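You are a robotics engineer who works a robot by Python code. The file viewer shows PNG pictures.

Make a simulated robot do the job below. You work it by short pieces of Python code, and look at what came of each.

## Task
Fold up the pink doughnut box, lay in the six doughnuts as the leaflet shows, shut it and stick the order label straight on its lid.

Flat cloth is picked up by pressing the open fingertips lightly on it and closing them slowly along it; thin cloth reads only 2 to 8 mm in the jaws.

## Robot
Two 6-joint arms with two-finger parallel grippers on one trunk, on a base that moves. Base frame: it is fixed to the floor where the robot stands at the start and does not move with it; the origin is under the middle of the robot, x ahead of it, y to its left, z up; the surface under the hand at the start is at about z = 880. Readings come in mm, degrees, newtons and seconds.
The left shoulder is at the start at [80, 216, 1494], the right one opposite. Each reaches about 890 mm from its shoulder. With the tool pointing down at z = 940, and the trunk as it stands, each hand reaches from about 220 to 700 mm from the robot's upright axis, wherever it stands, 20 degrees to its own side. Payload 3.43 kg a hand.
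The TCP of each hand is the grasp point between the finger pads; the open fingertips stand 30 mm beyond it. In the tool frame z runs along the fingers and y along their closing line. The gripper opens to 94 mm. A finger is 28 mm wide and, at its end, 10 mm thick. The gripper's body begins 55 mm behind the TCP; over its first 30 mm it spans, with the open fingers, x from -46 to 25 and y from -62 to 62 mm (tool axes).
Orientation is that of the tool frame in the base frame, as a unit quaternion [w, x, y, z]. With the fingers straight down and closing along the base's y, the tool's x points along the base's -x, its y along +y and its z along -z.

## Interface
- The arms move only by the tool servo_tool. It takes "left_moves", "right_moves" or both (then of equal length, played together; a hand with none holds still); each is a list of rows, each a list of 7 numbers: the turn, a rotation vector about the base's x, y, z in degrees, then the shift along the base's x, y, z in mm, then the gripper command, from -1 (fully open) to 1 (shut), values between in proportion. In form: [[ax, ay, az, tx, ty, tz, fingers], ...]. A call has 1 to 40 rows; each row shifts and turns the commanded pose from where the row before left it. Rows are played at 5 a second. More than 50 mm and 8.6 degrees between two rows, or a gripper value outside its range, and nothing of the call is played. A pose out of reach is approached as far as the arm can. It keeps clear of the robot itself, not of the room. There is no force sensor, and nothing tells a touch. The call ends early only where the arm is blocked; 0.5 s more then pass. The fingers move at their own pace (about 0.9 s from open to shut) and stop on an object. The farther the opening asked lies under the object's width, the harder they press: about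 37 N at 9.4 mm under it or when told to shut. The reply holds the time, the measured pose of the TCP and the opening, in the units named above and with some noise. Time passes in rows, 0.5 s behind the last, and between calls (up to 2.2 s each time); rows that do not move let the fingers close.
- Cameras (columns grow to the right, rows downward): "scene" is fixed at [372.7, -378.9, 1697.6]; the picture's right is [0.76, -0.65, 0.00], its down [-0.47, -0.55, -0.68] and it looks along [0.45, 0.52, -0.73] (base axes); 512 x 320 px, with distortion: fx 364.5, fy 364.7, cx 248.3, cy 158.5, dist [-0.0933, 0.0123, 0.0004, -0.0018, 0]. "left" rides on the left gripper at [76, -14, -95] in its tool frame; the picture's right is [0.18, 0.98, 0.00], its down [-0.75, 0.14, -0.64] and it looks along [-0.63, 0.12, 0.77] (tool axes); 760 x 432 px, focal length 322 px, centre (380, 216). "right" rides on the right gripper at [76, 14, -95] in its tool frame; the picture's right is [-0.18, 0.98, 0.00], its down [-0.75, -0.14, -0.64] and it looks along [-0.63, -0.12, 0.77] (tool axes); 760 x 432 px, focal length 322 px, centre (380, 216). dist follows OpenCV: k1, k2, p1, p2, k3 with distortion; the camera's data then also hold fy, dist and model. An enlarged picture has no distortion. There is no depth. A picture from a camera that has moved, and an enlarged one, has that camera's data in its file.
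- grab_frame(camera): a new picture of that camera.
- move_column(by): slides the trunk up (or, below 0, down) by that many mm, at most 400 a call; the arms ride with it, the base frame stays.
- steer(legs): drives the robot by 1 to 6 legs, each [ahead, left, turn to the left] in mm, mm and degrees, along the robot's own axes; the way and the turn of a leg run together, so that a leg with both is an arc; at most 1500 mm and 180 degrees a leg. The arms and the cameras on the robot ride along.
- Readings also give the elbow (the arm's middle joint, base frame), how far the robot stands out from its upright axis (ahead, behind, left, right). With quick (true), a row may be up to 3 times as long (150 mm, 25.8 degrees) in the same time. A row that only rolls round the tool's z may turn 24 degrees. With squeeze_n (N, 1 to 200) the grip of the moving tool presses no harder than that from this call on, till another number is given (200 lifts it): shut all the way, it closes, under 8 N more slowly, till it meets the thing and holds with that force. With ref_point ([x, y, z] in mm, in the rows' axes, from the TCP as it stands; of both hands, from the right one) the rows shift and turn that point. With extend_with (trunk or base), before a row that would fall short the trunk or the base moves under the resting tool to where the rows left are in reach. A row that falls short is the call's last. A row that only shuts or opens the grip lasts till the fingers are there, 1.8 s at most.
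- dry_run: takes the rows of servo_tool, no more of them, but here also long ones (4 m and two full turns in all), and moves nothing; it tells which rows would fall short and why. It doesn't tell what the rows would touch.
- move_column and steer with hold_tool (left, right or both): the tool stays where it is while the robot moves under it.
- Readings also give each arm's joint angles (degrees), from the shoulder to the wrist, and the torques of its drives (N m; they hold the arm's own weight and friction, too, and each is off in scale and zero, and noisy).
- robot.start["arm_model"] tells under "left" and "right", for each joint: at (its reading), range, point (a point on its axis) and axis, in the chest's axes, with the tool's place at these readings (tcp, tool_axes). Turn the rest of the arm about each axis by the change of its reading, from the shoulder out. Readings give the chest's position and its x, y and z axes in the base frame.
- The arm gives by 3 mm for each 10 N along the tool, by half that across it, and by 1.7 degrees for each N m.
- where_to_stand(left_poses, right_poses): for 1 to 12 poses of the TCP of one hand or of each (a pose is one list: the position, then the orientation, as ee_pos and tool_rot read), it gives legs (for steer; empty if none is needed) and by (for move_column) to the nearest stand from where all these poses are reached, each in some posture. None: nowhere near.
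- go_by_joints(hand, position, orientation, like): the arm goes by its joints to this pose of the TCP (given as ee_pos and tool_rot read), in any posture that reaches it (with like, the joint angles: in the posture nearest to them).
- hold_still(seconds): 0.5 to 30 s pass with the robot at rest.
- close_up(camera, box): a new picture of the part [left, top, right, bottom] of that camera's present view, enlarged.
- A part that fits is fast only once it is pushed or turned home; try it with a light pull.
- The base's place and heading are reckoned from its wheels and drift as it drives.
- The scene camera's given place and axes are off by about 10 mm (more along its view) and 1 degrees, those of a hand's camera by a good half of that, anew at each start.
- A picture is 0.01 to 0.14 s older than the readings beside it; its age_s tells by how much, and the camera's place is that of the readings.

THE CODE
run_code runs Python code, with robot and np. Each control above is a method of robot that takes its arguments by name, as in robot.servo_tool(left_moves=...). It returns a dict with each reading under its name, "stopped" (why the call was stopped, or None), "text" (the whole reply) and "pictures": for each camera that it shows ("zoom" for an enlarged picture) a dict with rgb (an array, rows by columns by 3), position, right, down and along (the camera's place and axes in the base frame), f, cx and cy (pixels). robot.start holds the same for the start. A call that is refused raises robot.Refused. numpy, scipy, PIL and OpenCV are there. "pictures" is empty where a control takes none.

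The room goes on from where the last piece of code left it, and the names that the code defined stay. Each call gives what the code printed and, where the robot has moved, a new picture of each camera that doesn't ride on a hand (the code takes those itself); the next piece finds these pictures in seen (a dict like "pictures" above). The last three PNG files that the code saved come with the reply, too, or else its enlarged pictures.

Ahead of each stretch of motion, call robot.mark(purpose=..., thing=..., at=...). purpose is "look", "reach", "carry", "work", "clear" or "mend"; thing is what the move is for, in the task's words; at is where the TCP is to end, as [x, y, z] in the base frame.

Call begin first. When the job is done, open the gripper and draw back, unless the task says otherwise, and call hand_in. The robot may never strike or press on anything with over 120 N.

Request:
begin()

```text
The code runs in /workdir/runs/start0.
t: 0.0
left_ee_pos: [577.3, 316.4, 998.9]
left_tool_rot: [-0.001, 0.0, 1.0, 0.0]
left_gripper_width: 94.1
left_joint angles: [11.4, 25.4, 0.0, 75.3, 0.0, -100.7, -11.4]
left_joint torques: [-1.46, 18.24, 1.17, 8.33, 0.07, 0.12, -0.17]
left_elbow: [264.2, 254.2, 1181.8]
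right_ee_pos: [598.4, -158.4, 1092.5]
right_tool_rot: [0.0, 0.0, 1.0, 0.0]
right_gripper_width: 94.3
right_joint angles: [-6.3, 30.6, 0.0, 83.6, 0.0, -114.2, 6.3]
right_joint torques: [1.68, 12.89, 1.61, 8.51, 0.16, 0.06, 0.14]
right_elbow: [293.8, -192.5, 1201.2]
trunk travel left (down, up): [-826.0, 14.0]
robot x, y, heading: [-2.0, -2.3, 0.0]
stands out: [644.0, 332.0, 378.0, 304.0]
chest position: [1.0, -0.2, 1494.4]
chest axes: [[1.0, 0.0, -0.0003], [0.0, 1.0, 0.0], [0.0003, 0.0, 1.0]]
at 0 s; pictures: scene
```

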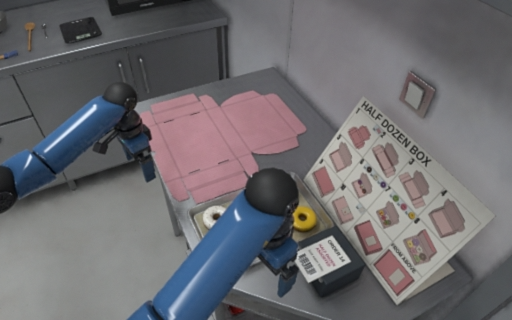

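```python
from PIL import Image
import cv2
print(robot.start.keys())
print(robot.start['arm_model'])
def save(p,name):
    Image.fromarray(np.asarray(p['rgb']).astype(np.uint8)).save(name)
r=robot.close_up(camera='scene',box=[300,85,500,310]); print(r['text']); z=r['pictures']['zoom']; print({k:v for k,v in z.items() if k!='rgb'}, z['rgb'].shape); save(z,'leaf.png')
r=robot.grab_frame(camera='left'); L0=r['pictures']['left']; save(L0,'l.png')
r=robot.grab_frame(camera='right'); R0=r['pictures']['right']; save(R0,'r.png')
print({k:v for k,v in R0.items() if k!='rgb'})
```

```text
dict_keys(['stopped', 'text', 't', 'left_ee_pos', 'left_tool_rot', 'left_gripper_width', 'left_joint angles', 'left_joint torques', 'left_elbow', 'right_ee_pos', 'right_tool_rot', 'right_gripper_width', 'right_joint angles', 'right_joint torques', 'right_elbow', 'trunk travel left (down, up)', 'robot x, y, heading', 'stands out', 'chest position', 'chest axes', 'pictures', 'arm_model'])
{'left': {'at': [11.43, 25.36, 0.0, 75.31, 0.01, -100.67, -11.43], 'range': [[-107.0, 107.0], [-66.0, 124.0], [0.0, 0.0], [2.0, 147.0], [-164.0, 164.0], [-115.0, 115.0], [-172.0, 172.0]], 'point': [[79.6, 215.6, 102.1], [79.6, 215.6, 0.2], [125.3, 224.8, -98.0], [264.6, 253.0, -311.4], [369.2, 274.1, -328.9], [577.2, 316.1, -288.8], [577.2, 316.1, -358.8]], 'axis': [[-0.0003, 0.0, 1.0], [0.1981, -0.9802, 0.0], [0.0, 0.0, 0.0], [0.1981, -0.9802, 0.0], [-0.9632, -0.1947, -0.1855], [0.1981, -0.9802, 0.0001], [-0.0003, 0.0001, 1.0]], 'slides': [False, False, False, False, False, False, False], 'tcp': [577.3, 316.1, -493.8], 'tool_axes': [[-1.0, 0.0001, -0.0003], [0.0001, 1.0, -0.0001], [0.0003, -0.0001, -1.0]]}, 'right': {'at': [-6.34, 30.59, 0.0, 83.61, 0.0, -114.2, 6.33], 'range': [[-107.0, 107.0], [-66.0, 124.0],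 [0.0, 0.0], [2.0, 147.0], [-164.0, 164.0], [-115.0, 115.0], [-172.0, 172.0]], 'point': [[79.6, -215.7, 102.1], [79.6, -215.7, 0.2], [134.6, -209.6, -93.4], [294.6, -191.8, -292.9], [401.8, -179.9, -285.0], [597.6, -158.2, -196.4], [597.6, -158.2, -266.4]], 'axis': [[0.0003, 0.0, -1.0], [0.1104, -0.9939, 0.0], [0.0, 0.0, 0.0], [0.1104, -0.9939, 0.0], [0.9064, 0.1006, 0.4102], [0.1103, -0.9939, 0.0], [0.0003, 0.0, -1.0]], 'slides': [False, False, False, False, False, False, False], 'tcp': [597.6, -158.2, -401.4], 'tool_axes': [[-1.0, 0.0, -0.0003], [0.0, 1.0, 0.0], [0.0003, 0.0, -1.0]]}}
1.34 times; it has an f, cx and cy of its own
{'position': array([ 372.7, -378.9, 1697.6]), 'right': array([ 0.7599, -0.65  ,  0.    ]), 'down': array([-0.4736, -0.5537, -0.6849]), 'along': array([ 0.4452,  0.5205, -0.7286]), 'f': 487.1, 'cx': 129.7, 'cy': 103.7, 'age_s': 0.121} (320, 512, 3)
{'position': array([ 521.1, -144.8, 1186.5]), 'right': array([ 1.846e-01,  9.828e-01, -8.000e-04]), 'down': array([ 0.7531, -0.1409,  0.6426]), 'along': array([ 0.6315, -0.1192, -0.7661]), 'f': 322.3, 'cx': 380.0, 'cy': 216.0, 'age_s': 0.053}
at 0 s; pictures: leaf.png, l.png, r.png
```

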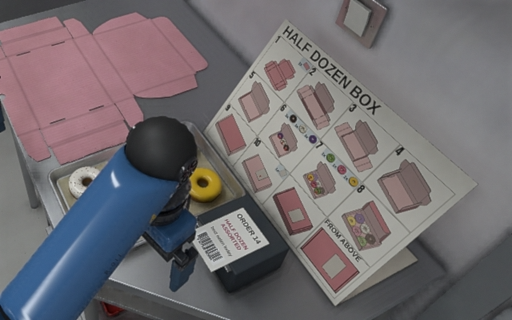

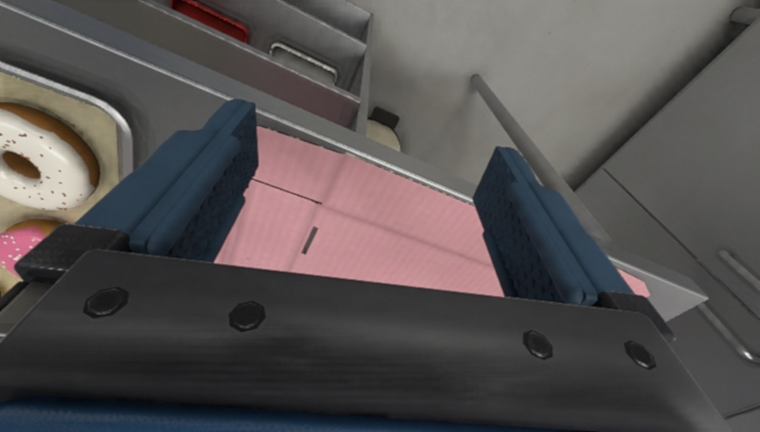

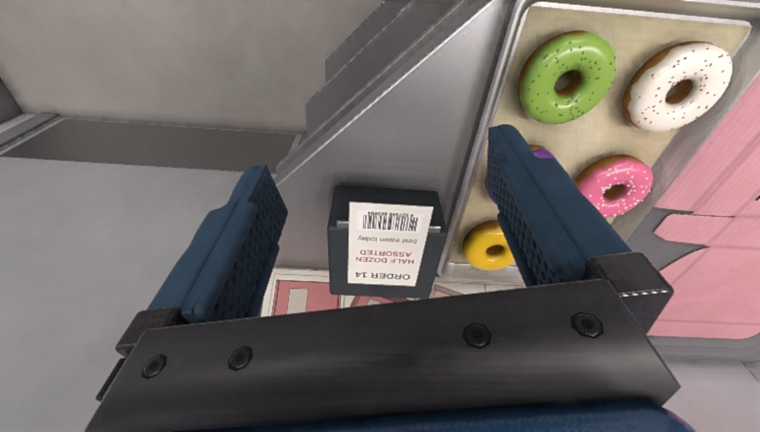

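```python
def cu(cam,box,name,scale=2):
    r=robot.close_up(camera=cam,box=box); z=r['pictures']['zoom']; 
    im=Image.fromarray(np.asarray(z['rgb']).astype(np.uint8))
    if scale!=1: im=im.resize((im.width*scale,im.height*scale),Image.LANCZOS)
    im.save(name); print(r['text']); return z
a=cu('scene',[330,105,415,185],'a.png')
b=cu('scene',[385,150,480,245],'b.png')
c=cu('scene',[305,150,400,245],'c.png')
```

```text
3.91 times; it has an f, cx and cy of its own
3.22 times; it has an f, cx and cy of its own
3.29 times; it has an f, cx and cy of its own
at 0 s; pictures: a.png, b.png, c.png
```

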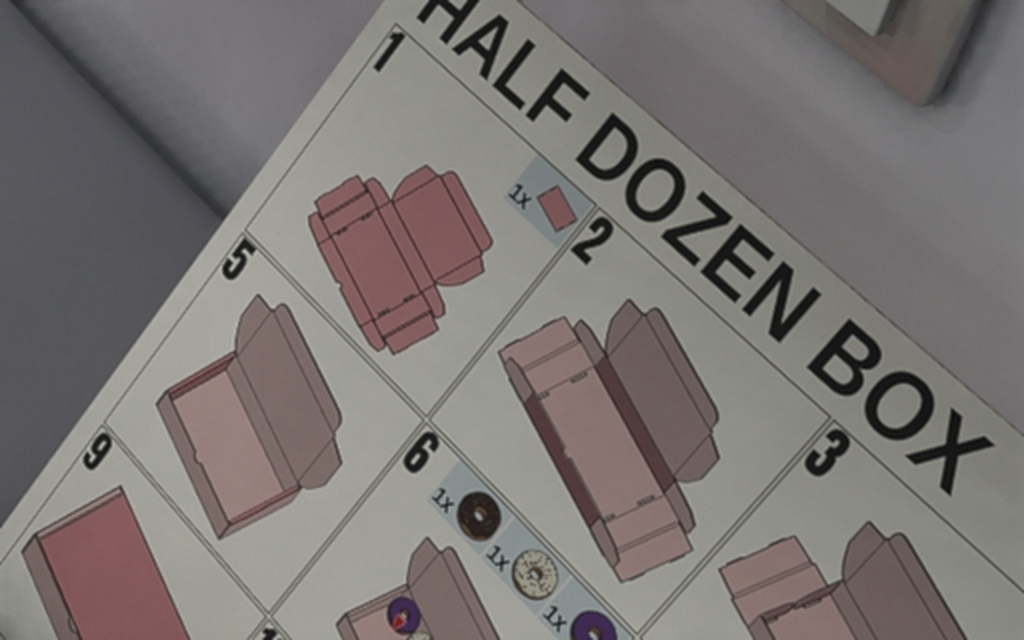

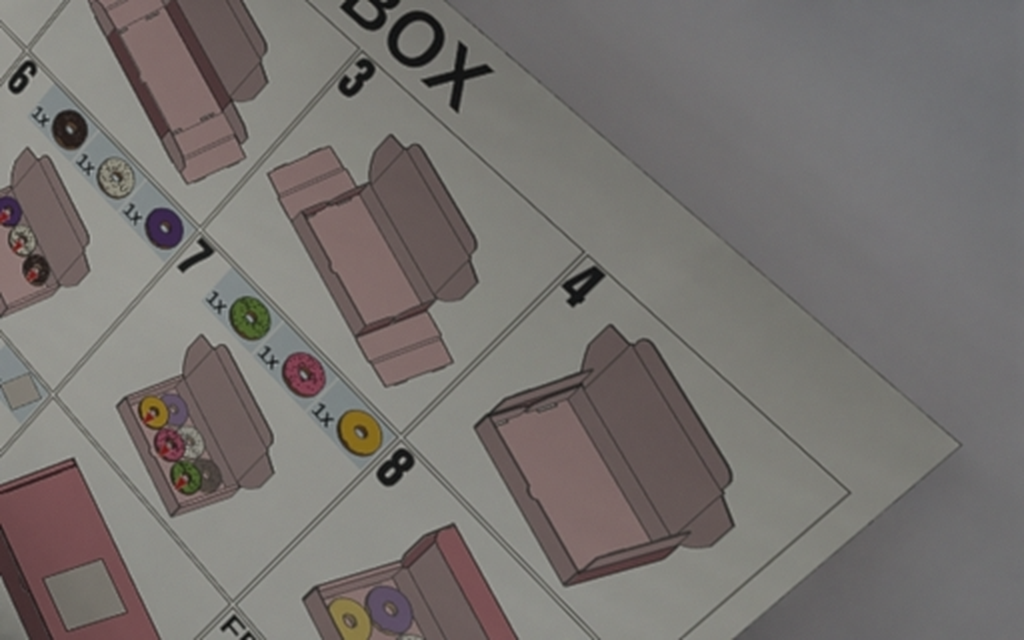

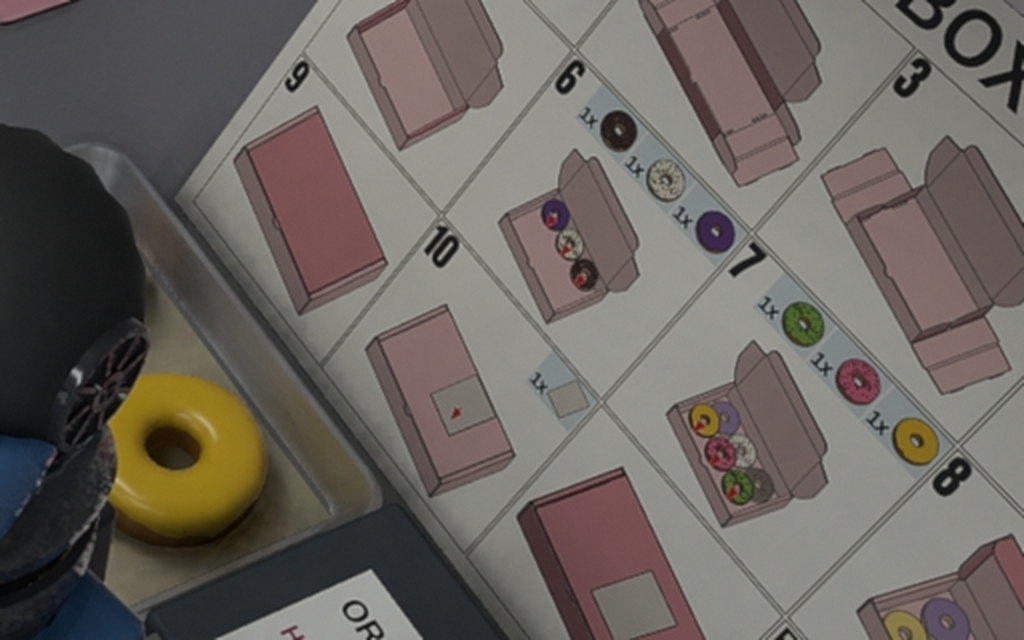

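```python
S0=robot.start['pictures']['scene']
print({k:v for k,v in S0.items() if k!='rgb'})
def mosaic(cam='scene',box=(0,0,512,320),k=6,W=512,H=320):
    # undistorted mosaic at 6x
    tiles=[]
    bw=W/k; bh=H/k
    xs=np.arange(box[0],box[2]-bw*0.1,bw*0.85); ys=np.arange(box[1],box[3]-bh*0.1,bh*0.85)
    for y in ys:
        for x in xs:
            x=min(x,W-bw); y=min(y,H-bh)
            z=robot.close_up(camera=cam,box=[float(x),float(y),float(x+bw),float(y+bh)])['pictures']['zoom']
            tiles.append(z)
    return tiles
tl=mosaic(box=(295,90,500,312))
print(len(tl)); 
for z in tl[:3]: print({k:v for k,v in z.items() if k!='rgb'})
```

```text
{'position': array([ 372.7, -378.9, 1697.6]), 'right': array([ 0.7599, -0.65  ,  0.    ]), 'down': array([-0.4736, -0.5537, -0.6849]), 'along': array([ 0.4452,  0.5205, -0.7286]), 'f': 364.5, 'cx': 248.3, 'cy': 158.5, 'fy': 364.7, 'dist': array([-0.0933,  0.0123,  0.0004, -0.0018,  0.    ]), 'model': 'radial', 'age_s': 0.121}
15
{'position': array([ 372.7, -378.9, 1697.6]), 'right': array([ 0.7599, -0.65  ,  0.    ]), 'down': array([-0.4736, -0.5537, -0.6849]), 'along': array([ 0.4452,  0.5205, -0.7286]), 'f': 2130.8, 'cx': -273.9, 'cy': 408.1, 'age_s': 0.121}
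{'position': array([ 372.7, -378.9, 1697.6]), 'right': array([ 0.7599, -0.65  ,  0.    ]), 'down': array([-0.4736, -0.5537, -0.6849]), 'along': array([ 0.4452,  0.5205, -0.7286]), 'f': 2033.3, 'cx': -673.1, 'cy': 400.9, 'age_s': 0.121}
{'position': array([ 372.7, -378.9, 1697.6]), 'right': array([ 0.7599, -0.65  ,  0.    ]), 'down': array([-0.4736, -0.5537, -0.6849]), 'along': array([ 0.4452,  0.5205, -0.7286]), 'f': 1926.3, 'cx': -967.9, 'cy': 393.3, 'age_s': 0.121}
at 0 s; pictures: 020_zoom.png, 021_zoom.png, 022_zoom.png
```

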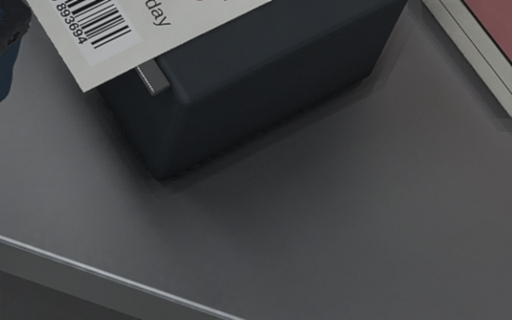

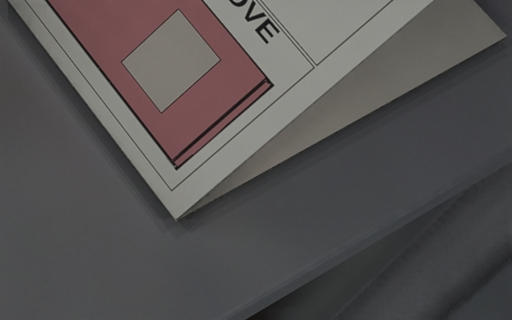

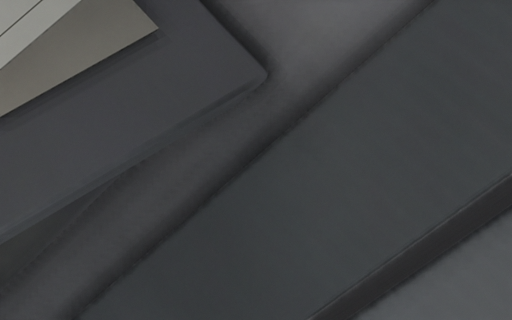

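```python
def proj(c,P):
    P=np.asarray(P,float); d=P-c['position']
    x=d@c['right']; y=d@c['down']; w=d@c['along']
    x=x/w; y=y/w
    if 'dist' in c:
        k1,k2,p1,p2,k3=c['dist']; r2=x*x+y*y; s=1+k1*r2+k2*r2*r2+k3*r2**3
        x,y=x*s+2*p1*x*y+p2*(r2+2*x*x), y*s+p1*(r2+2*y*y)+2*p2*x*y
    return np.stack([c['f']*x+c['cx'], c.get('fy',c['f'])*y+c['cy']],-1)
def ray(c,u,v):
    x=(u-c['cx'])/c['f']; y=(v-c['cy'])/c.get('fy',c['f'])
    if 'dist' in c:
        p=cv2.undistortPoints(np.array([[[x,y]]],float),np.eye(3),np.array(c['dist'])).ravel(); x,y=p
    d=x*c['right']+y*c['down']+c['along']; return d/np.linalg.norm(d)
def hit(c,u,v,z):
    d=ray(c,u,v); return c['position']+d*(z-c['position'][2])/d[2]
def render(tiles,P):
    out=np.zeros(P.shape[:2]+(3,),np.float32); wt=np.zeros(P.shape[:2],np.float32)
    for t in tiles:
        uv=proj(t,P).astype(np.float32); H,W=t['rgb'].shape[:2]
        u=uv[...,0]-0.5; v=uv[...,1]-0.5
        w=np.clip(np.minimum(np.minimum(u,W-1-u),np.minimum(v,H-1-v)),0,30)
        w=w*(((P-t['position'])@t['along'])>0)
        im=cv2.remap(np.asarray(t['rgb']).astype(np.float32),u,v,cv2.INTER_CUBIC)
        out+=im*w[...,None]; wt+=w
    return np.clip(out/np.maximum(wt,1e-6)[...,None],0,255).astype(np.uint8)
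# leaflet corners in first zoom (z): TL(287,20) TR(477,182) BR(335,305) BL(203,131)
cs=[(287,20),(477,182),(335,305),(203,131)]
pts=np.array([ [ (u-z0[0]),(v-z0[1]) ] for (u,v),z0 in zip(cs,[(129.7,103.7)]*4)])/487.1
Hh=cv2.getPerspectiveTransform(np.float32([[30,30],[1570,30],[1570,1170],[30,1170]]),np.float32(pts))
gx,gy=np.meshgrid(np.arange(1600),np.arange(1200))
q=np.stack([gx,gy,np.ones_like(gx)],-1)@Hh.T; q=q/q[...,2:]
P=S0['position']+1000*(q[...,0:1]*S0['right']+q[...,1:2]*S0['down']+S0['along'])
leaf=render(tl,P)
leaf=np.clip(leaf.astype(float)*1.6,0,255).astype(np.uint8)
Image.fromarray(leaf).save('leaf.png')
```

```text
at 0 s; pictures: leaf.png
```

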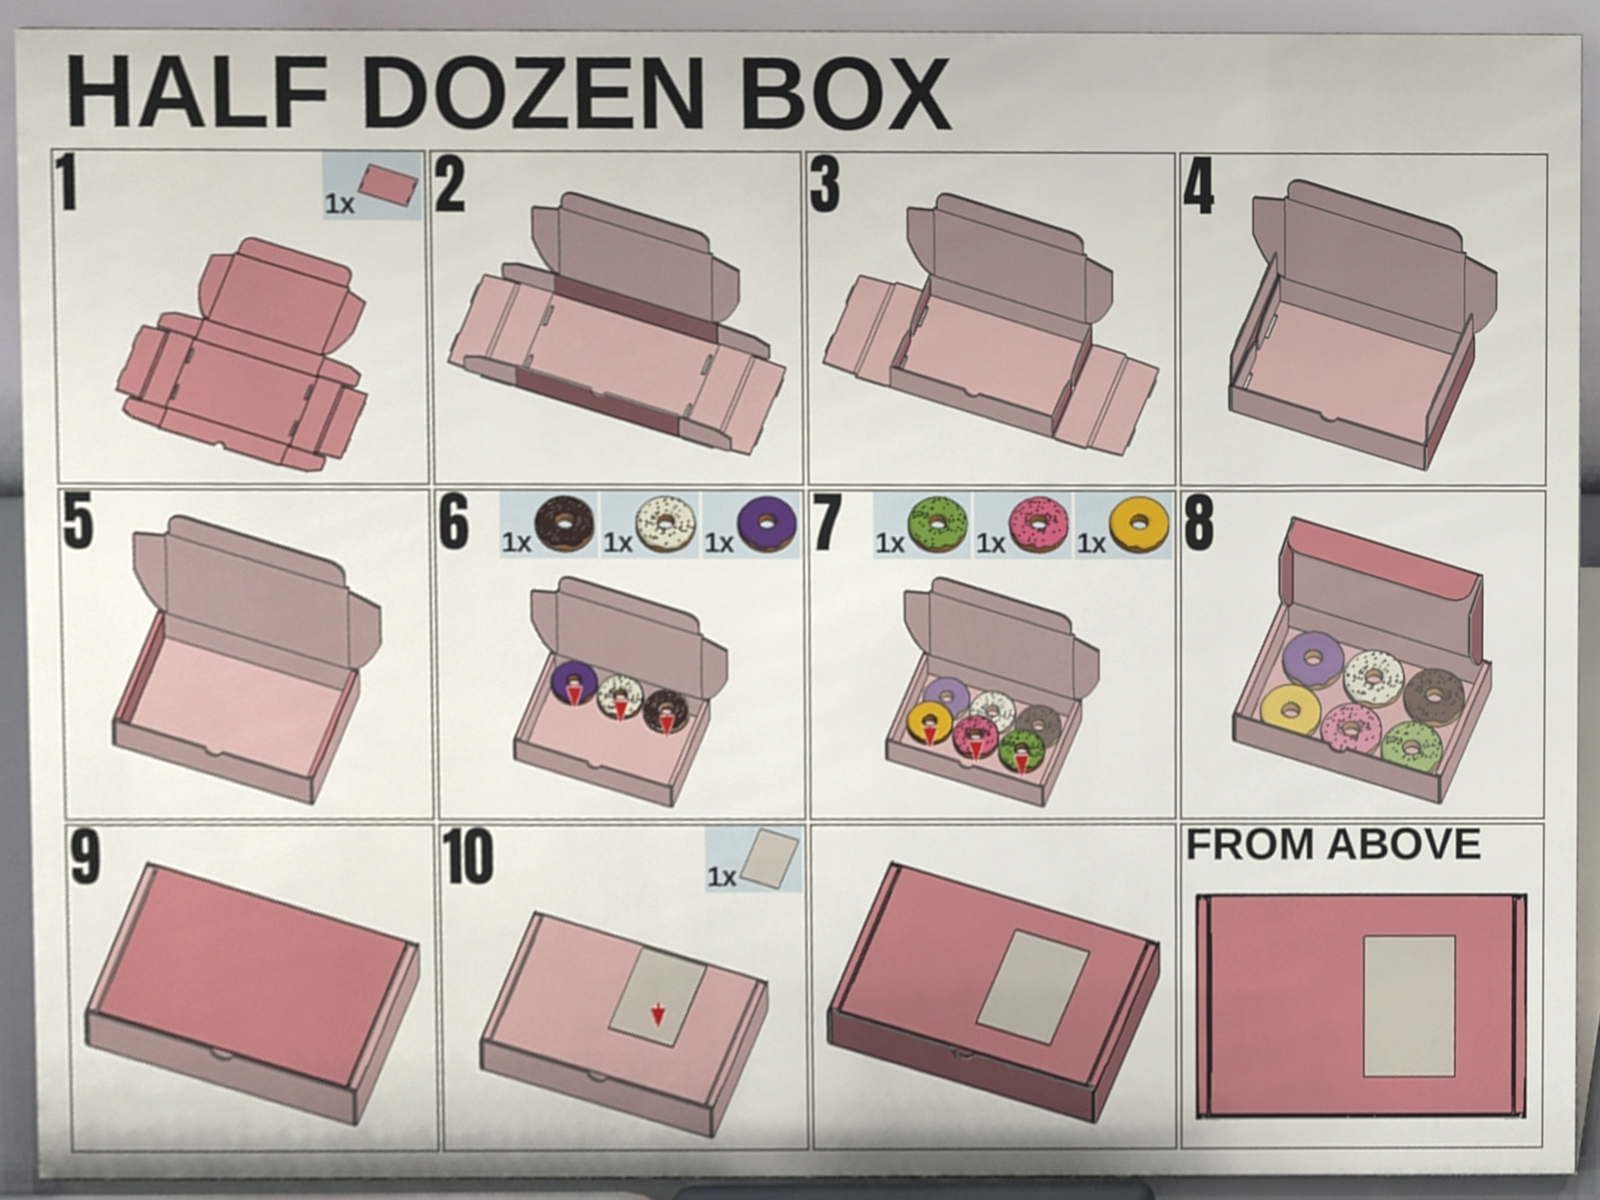

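```python
import os, io, contextlib
tl2=mosaic(box=(130,70,370,300))
def topview(tiles,x0,x1,y0,y1,z,s=2.0,grid=50,gain=1.4):
    # picture: up = +x, left = +y
    xs=np.arange(x1,x0,-1/s); ys=np.arange(y1,y0,-1/s)
    Y,X=np.meshgrid(ys,xs); P=np.stack([X,Y,np.full_like(X,z)],-1)
    im=render(tiles,P); im=np.clip(im.astype(float)*gain,0,255).astype(np.uint8).copy()
    if grid:
        for x in np.arange(np.ceil(x0/grid)*grid,x1,grid):
            r=int((x1-x)*s); cv2.line(im,(0,r),(12,r),(255,255,0),1); cv2.putText(im,str(int(x)),(14,r+4),0,0.4,(255,255,0),1)
            for y in np.arange(np.ceil(y0/grid)*grid,y1,grid):
                cv2.drawMarker(im,(int((y1-y)*s),r),(0,255,255),cv2.MARKER_CROSS,5,1)
        for y in np.arange(np.ceil(y0/grid)*grid,y1,grid):
            c=int((y1-y)*s); cv2.line(im,(c,0),(c,12),(255,255,0),1); cv2.putText(im,str(int(y)),(c-12,24),0,0.4,(255,255,0),1)
    return im
im=topview(tl2+tl,400,1150,-400,700,880,s=1.4)
Image.fromarray(im).save('top.png')
Image.fromarray(leaf[150:490,50:810]).resize((1520,680),Image.LANCZOS).save('a.png')
Image.fromarray(leaf[150:490,800:1560]).resize((1520,680),Image.LANCZOS).save('b.png')
```

```text
at 0 s; pictures: top.png, a.png, b.png
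```

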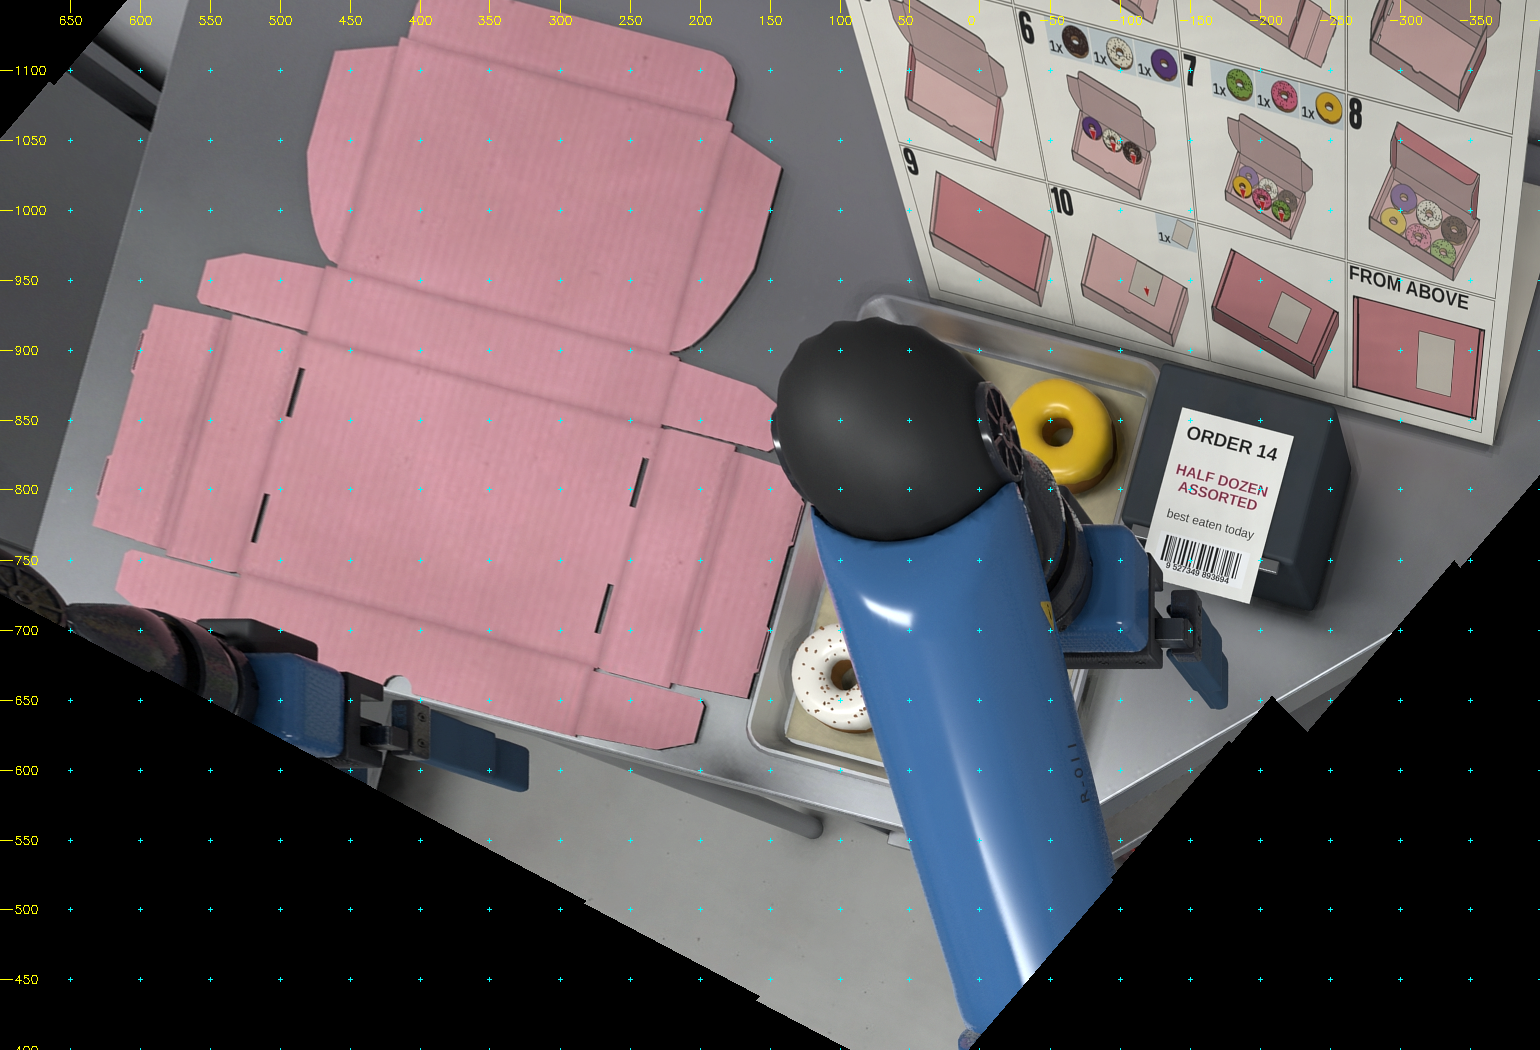

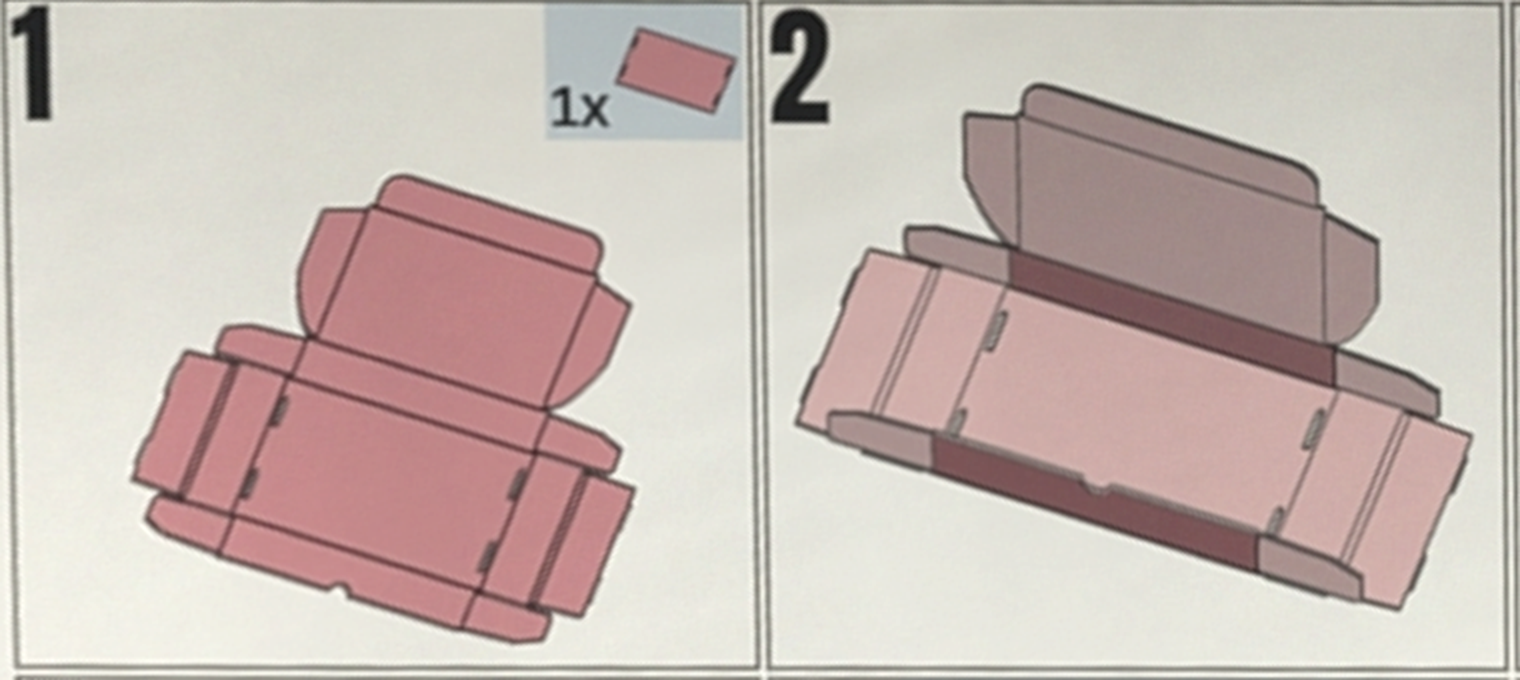

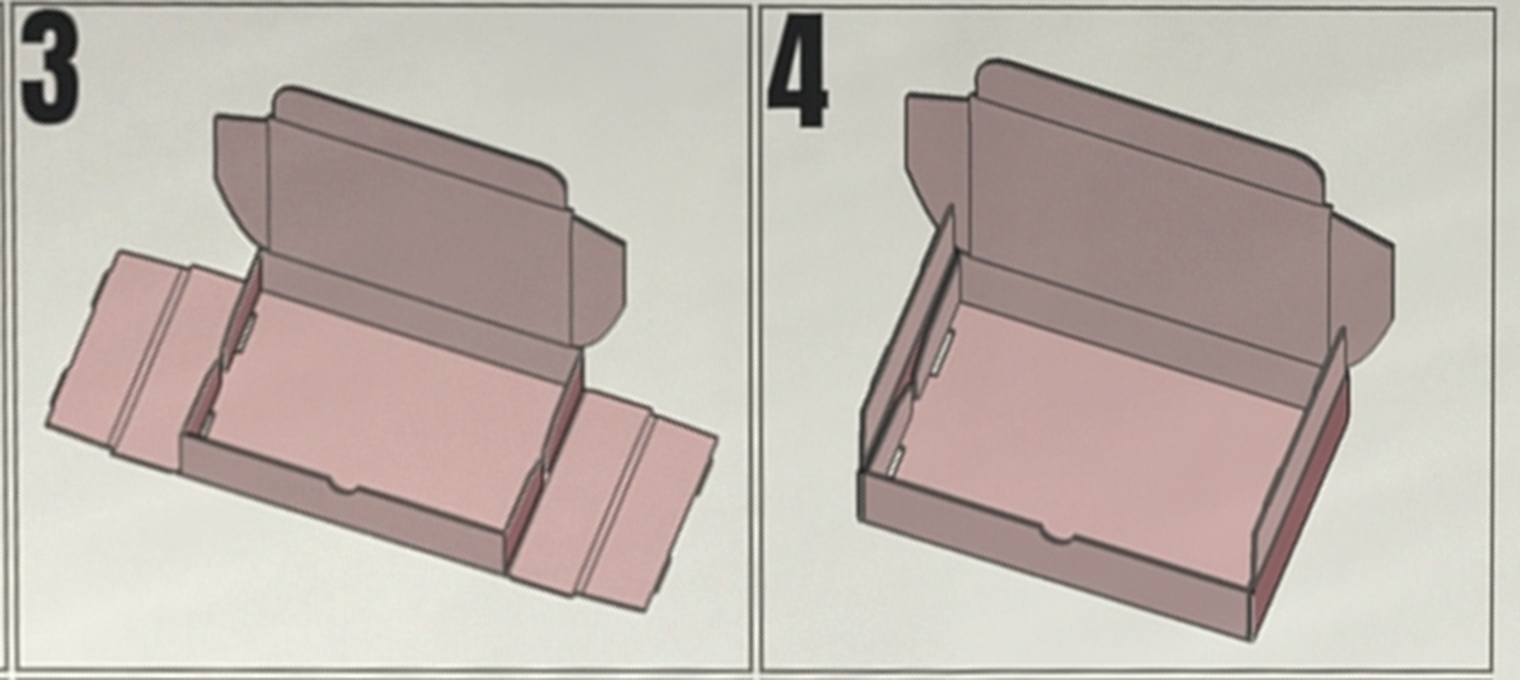

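```python
T0=mosaic(box=(60,20,512,320))
print(len(T0))
im=topview(T0,300,1400,-650,800,880,s=1.0,grid=100)
Image.fromarray(im).save('top.png')
im=topview(T0,580,1200,100,680,880,s=2.4,grid=50,gain=1.3)
Image.fromarray(im).save('a.png')
def vcam(c,f,cx,cy,W,H):
    gx,gy=np.meshgrid(np.arange(W)+.5,np.arange(H)+.5)
    return c['position']+1000*(((gx-cx)/f)[...,None]*c['right']+((gy-cy)/f)[...,None]*c['down']+c['along'])
im=render(T0,vcam(S0,364.5*3.3,(248.3-60)*3.3,(158.5-20)*3.3,1560,1040))
Image.fromarray(np.clip(im*1.4,0,255).astype(np.uint8)).save('b.png')
```

```text
49
at 0 s; pictures: top.png, a.png, b.png
```

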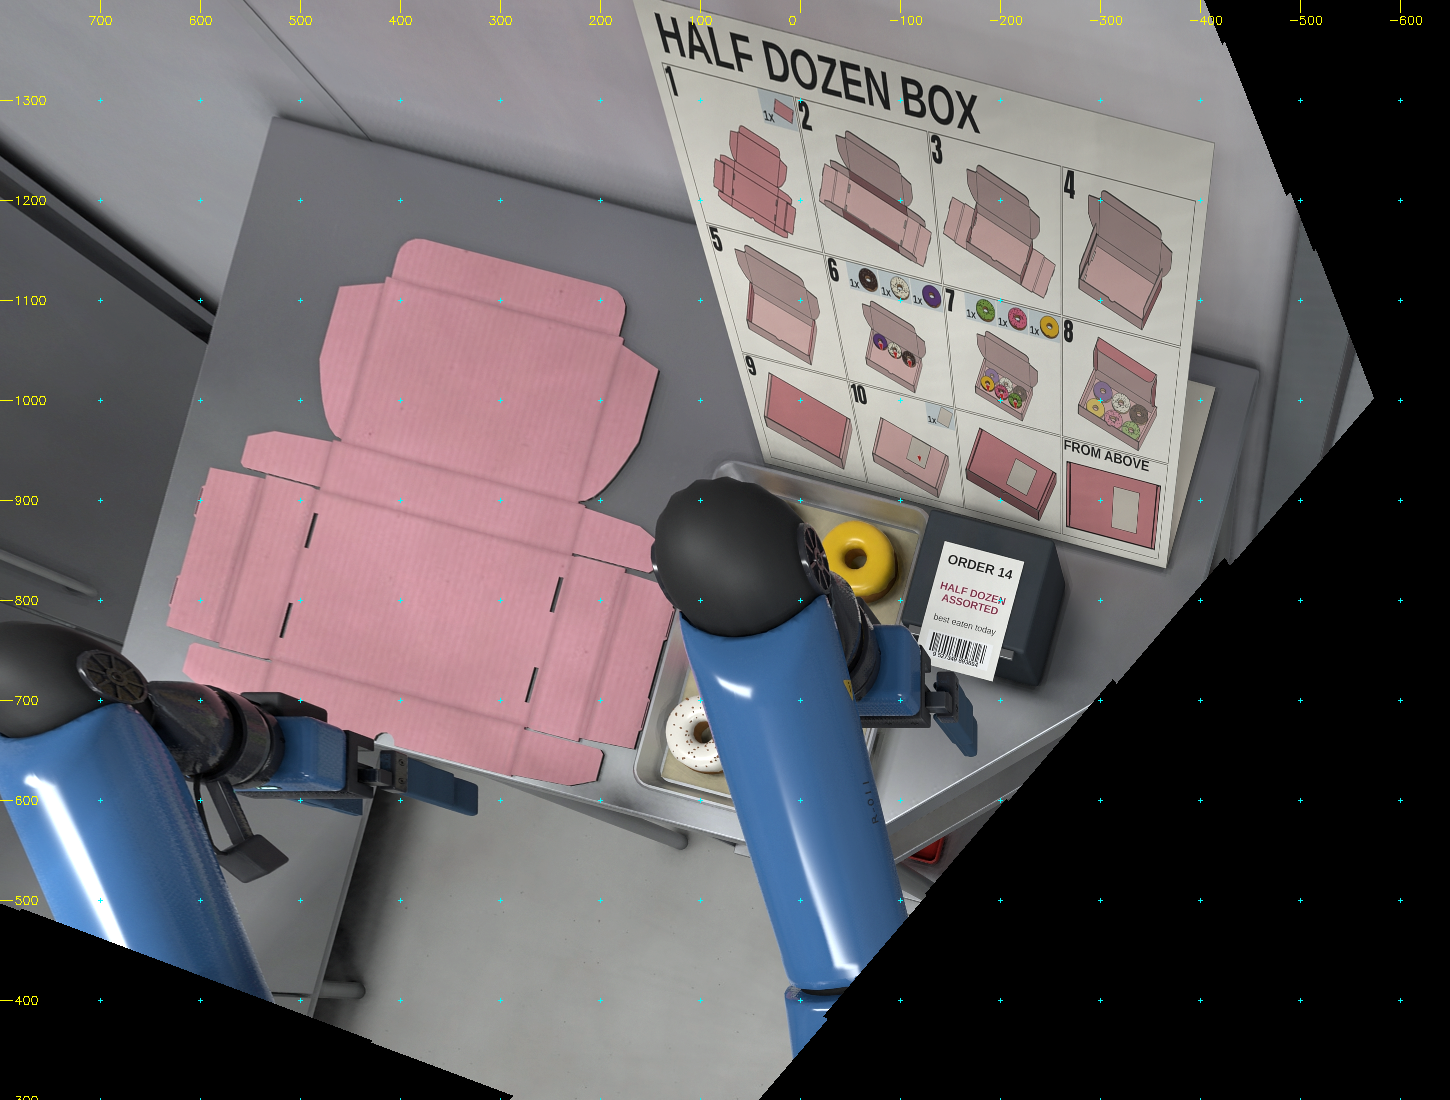

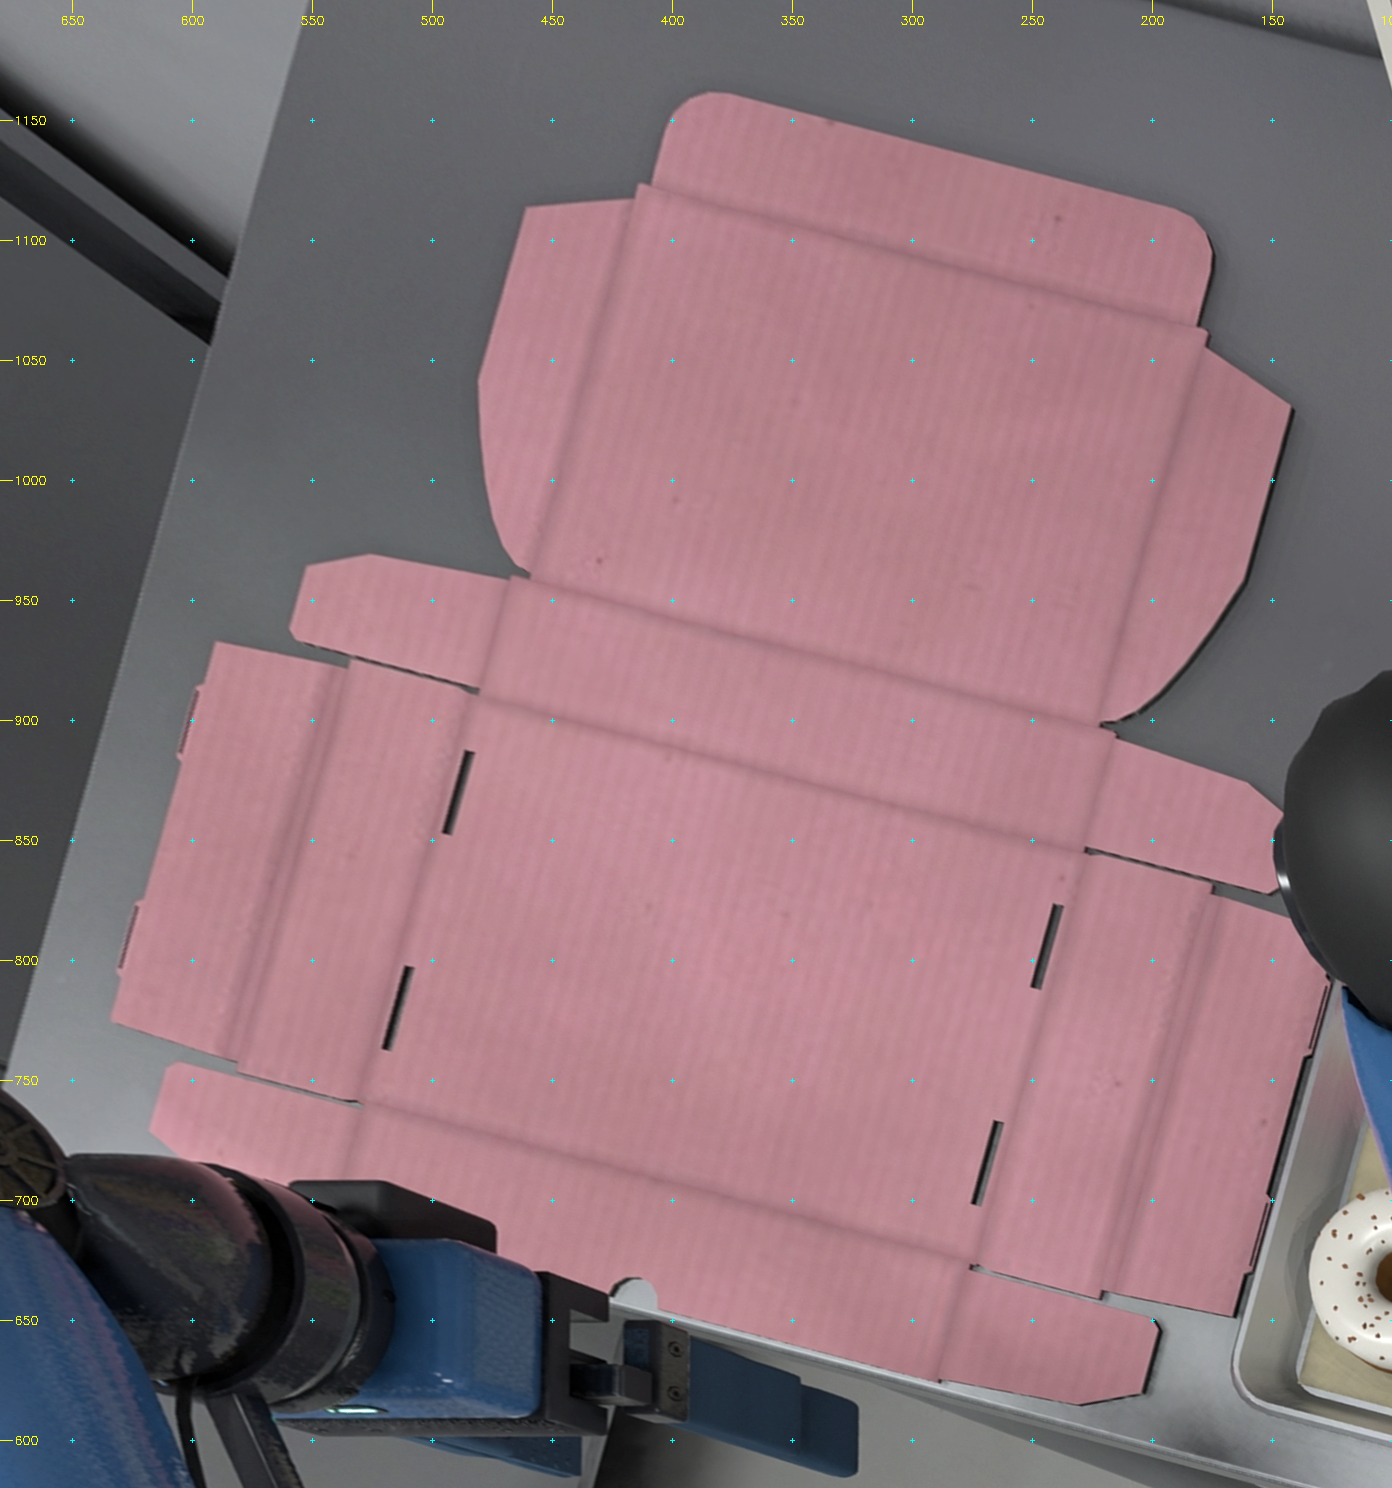

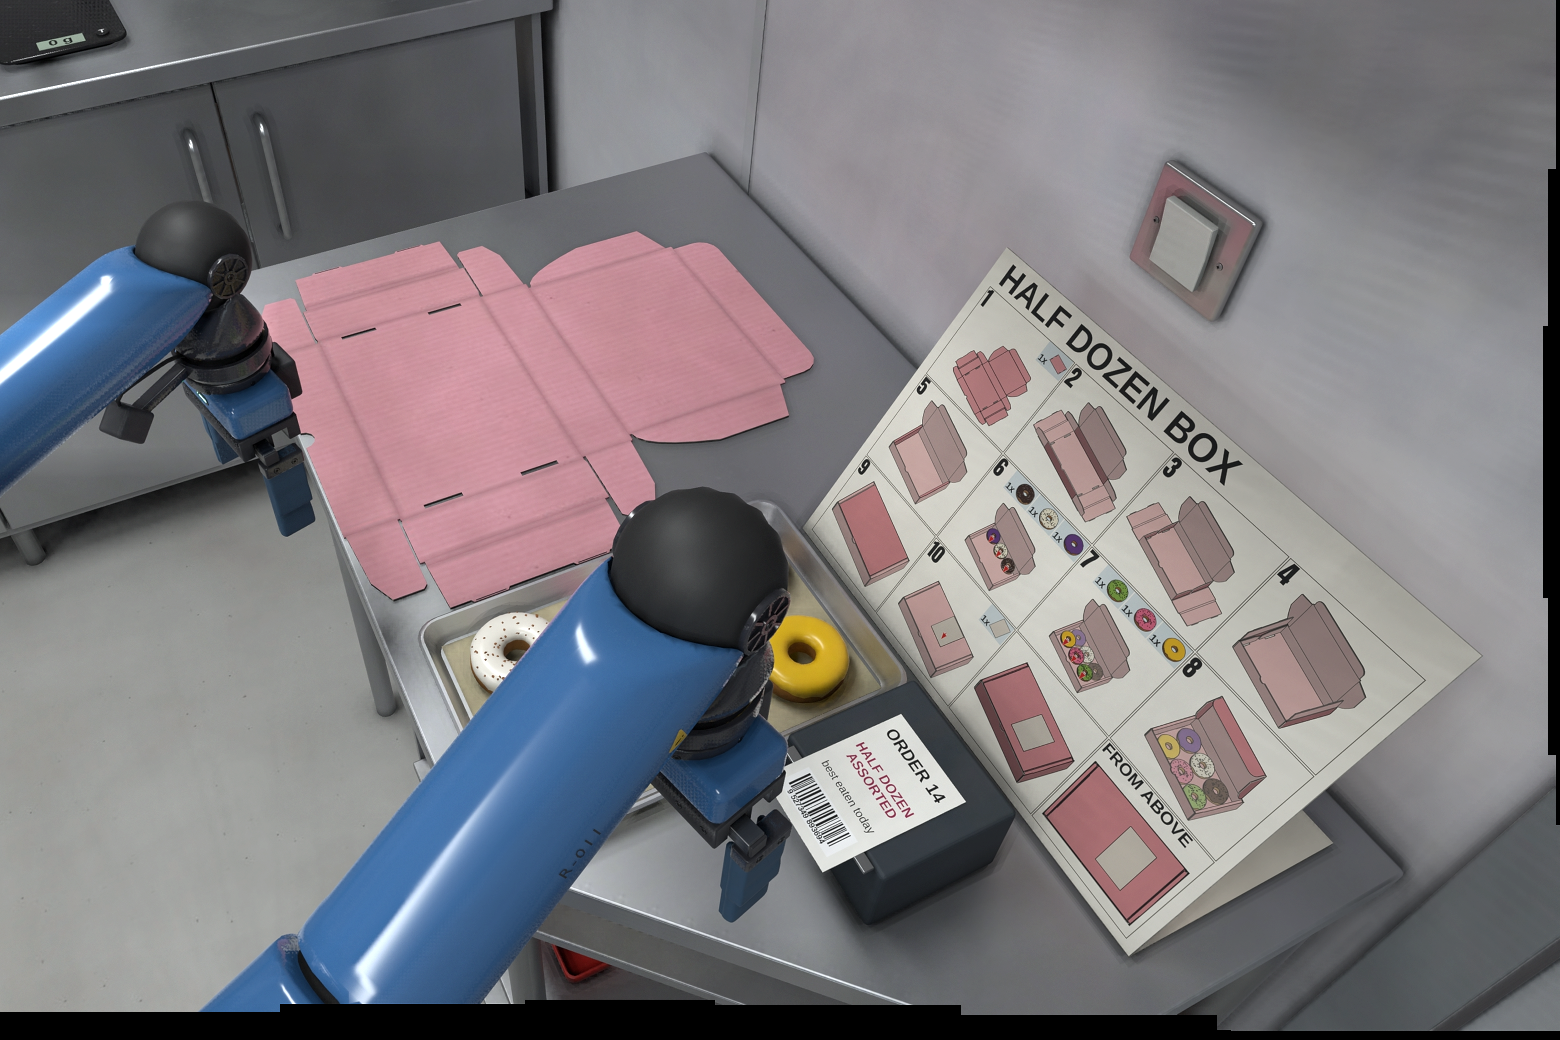

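```python
def zz(cam,box): return robot.close_up(camera=cam,box=[float(b) for b in box])['pictures']['zoom']
def show(ims,name,cols=2,gain=1.0):
    ims=[np.asarray(i['rgb'] if isinstance(i,dict) else i) for i in ims]
    h=max(i.shape[0] for i in ims); w=max(i.shape[1] for i in ims)
    rows=(len(ims)+cols-1)//cols
    o=np.zeros((rows*h,min(cols,len(ims))*w,3),np.uint8)
    for k,i in enumerate(ims): o[(k//cols)*h:(k//cols)*h+i.shape[0],(k%cols)*w:(k%cols)*w+i.shape[1]]=np.clip(i*gain,0,255)
    Image.fromarray(o).save(name)
A=[zz('left',[230,110,370,190]),zz('left',[360,140,500,220]),zz('left',[560,240,720,330]),zz('left',[240,180,400,270])]
show(A,'a.png')
B=[zz('right',[630,170,760,260]),zz('right',[650,70,760,190]),zz('right',[620,260,760,350]),zz('right',[290,175,500,300])]
show(B,'b.png')
C=[zz('scene',[160,180,245,225]),zz('scene',[130,85,215,130]),zz('scene',[240,120,320,165]),zz('scene',[285,230,370,300])]
show([cv2.resize(np.asarray(c['rgb']),None,fx=1.5,fy=1.5,interpolation=cv2.INTER_CUBIC) for c in C],'c.png',gain=1.3)
```

```text
at 0 s; pictures: a.png, b.png, c.png
```

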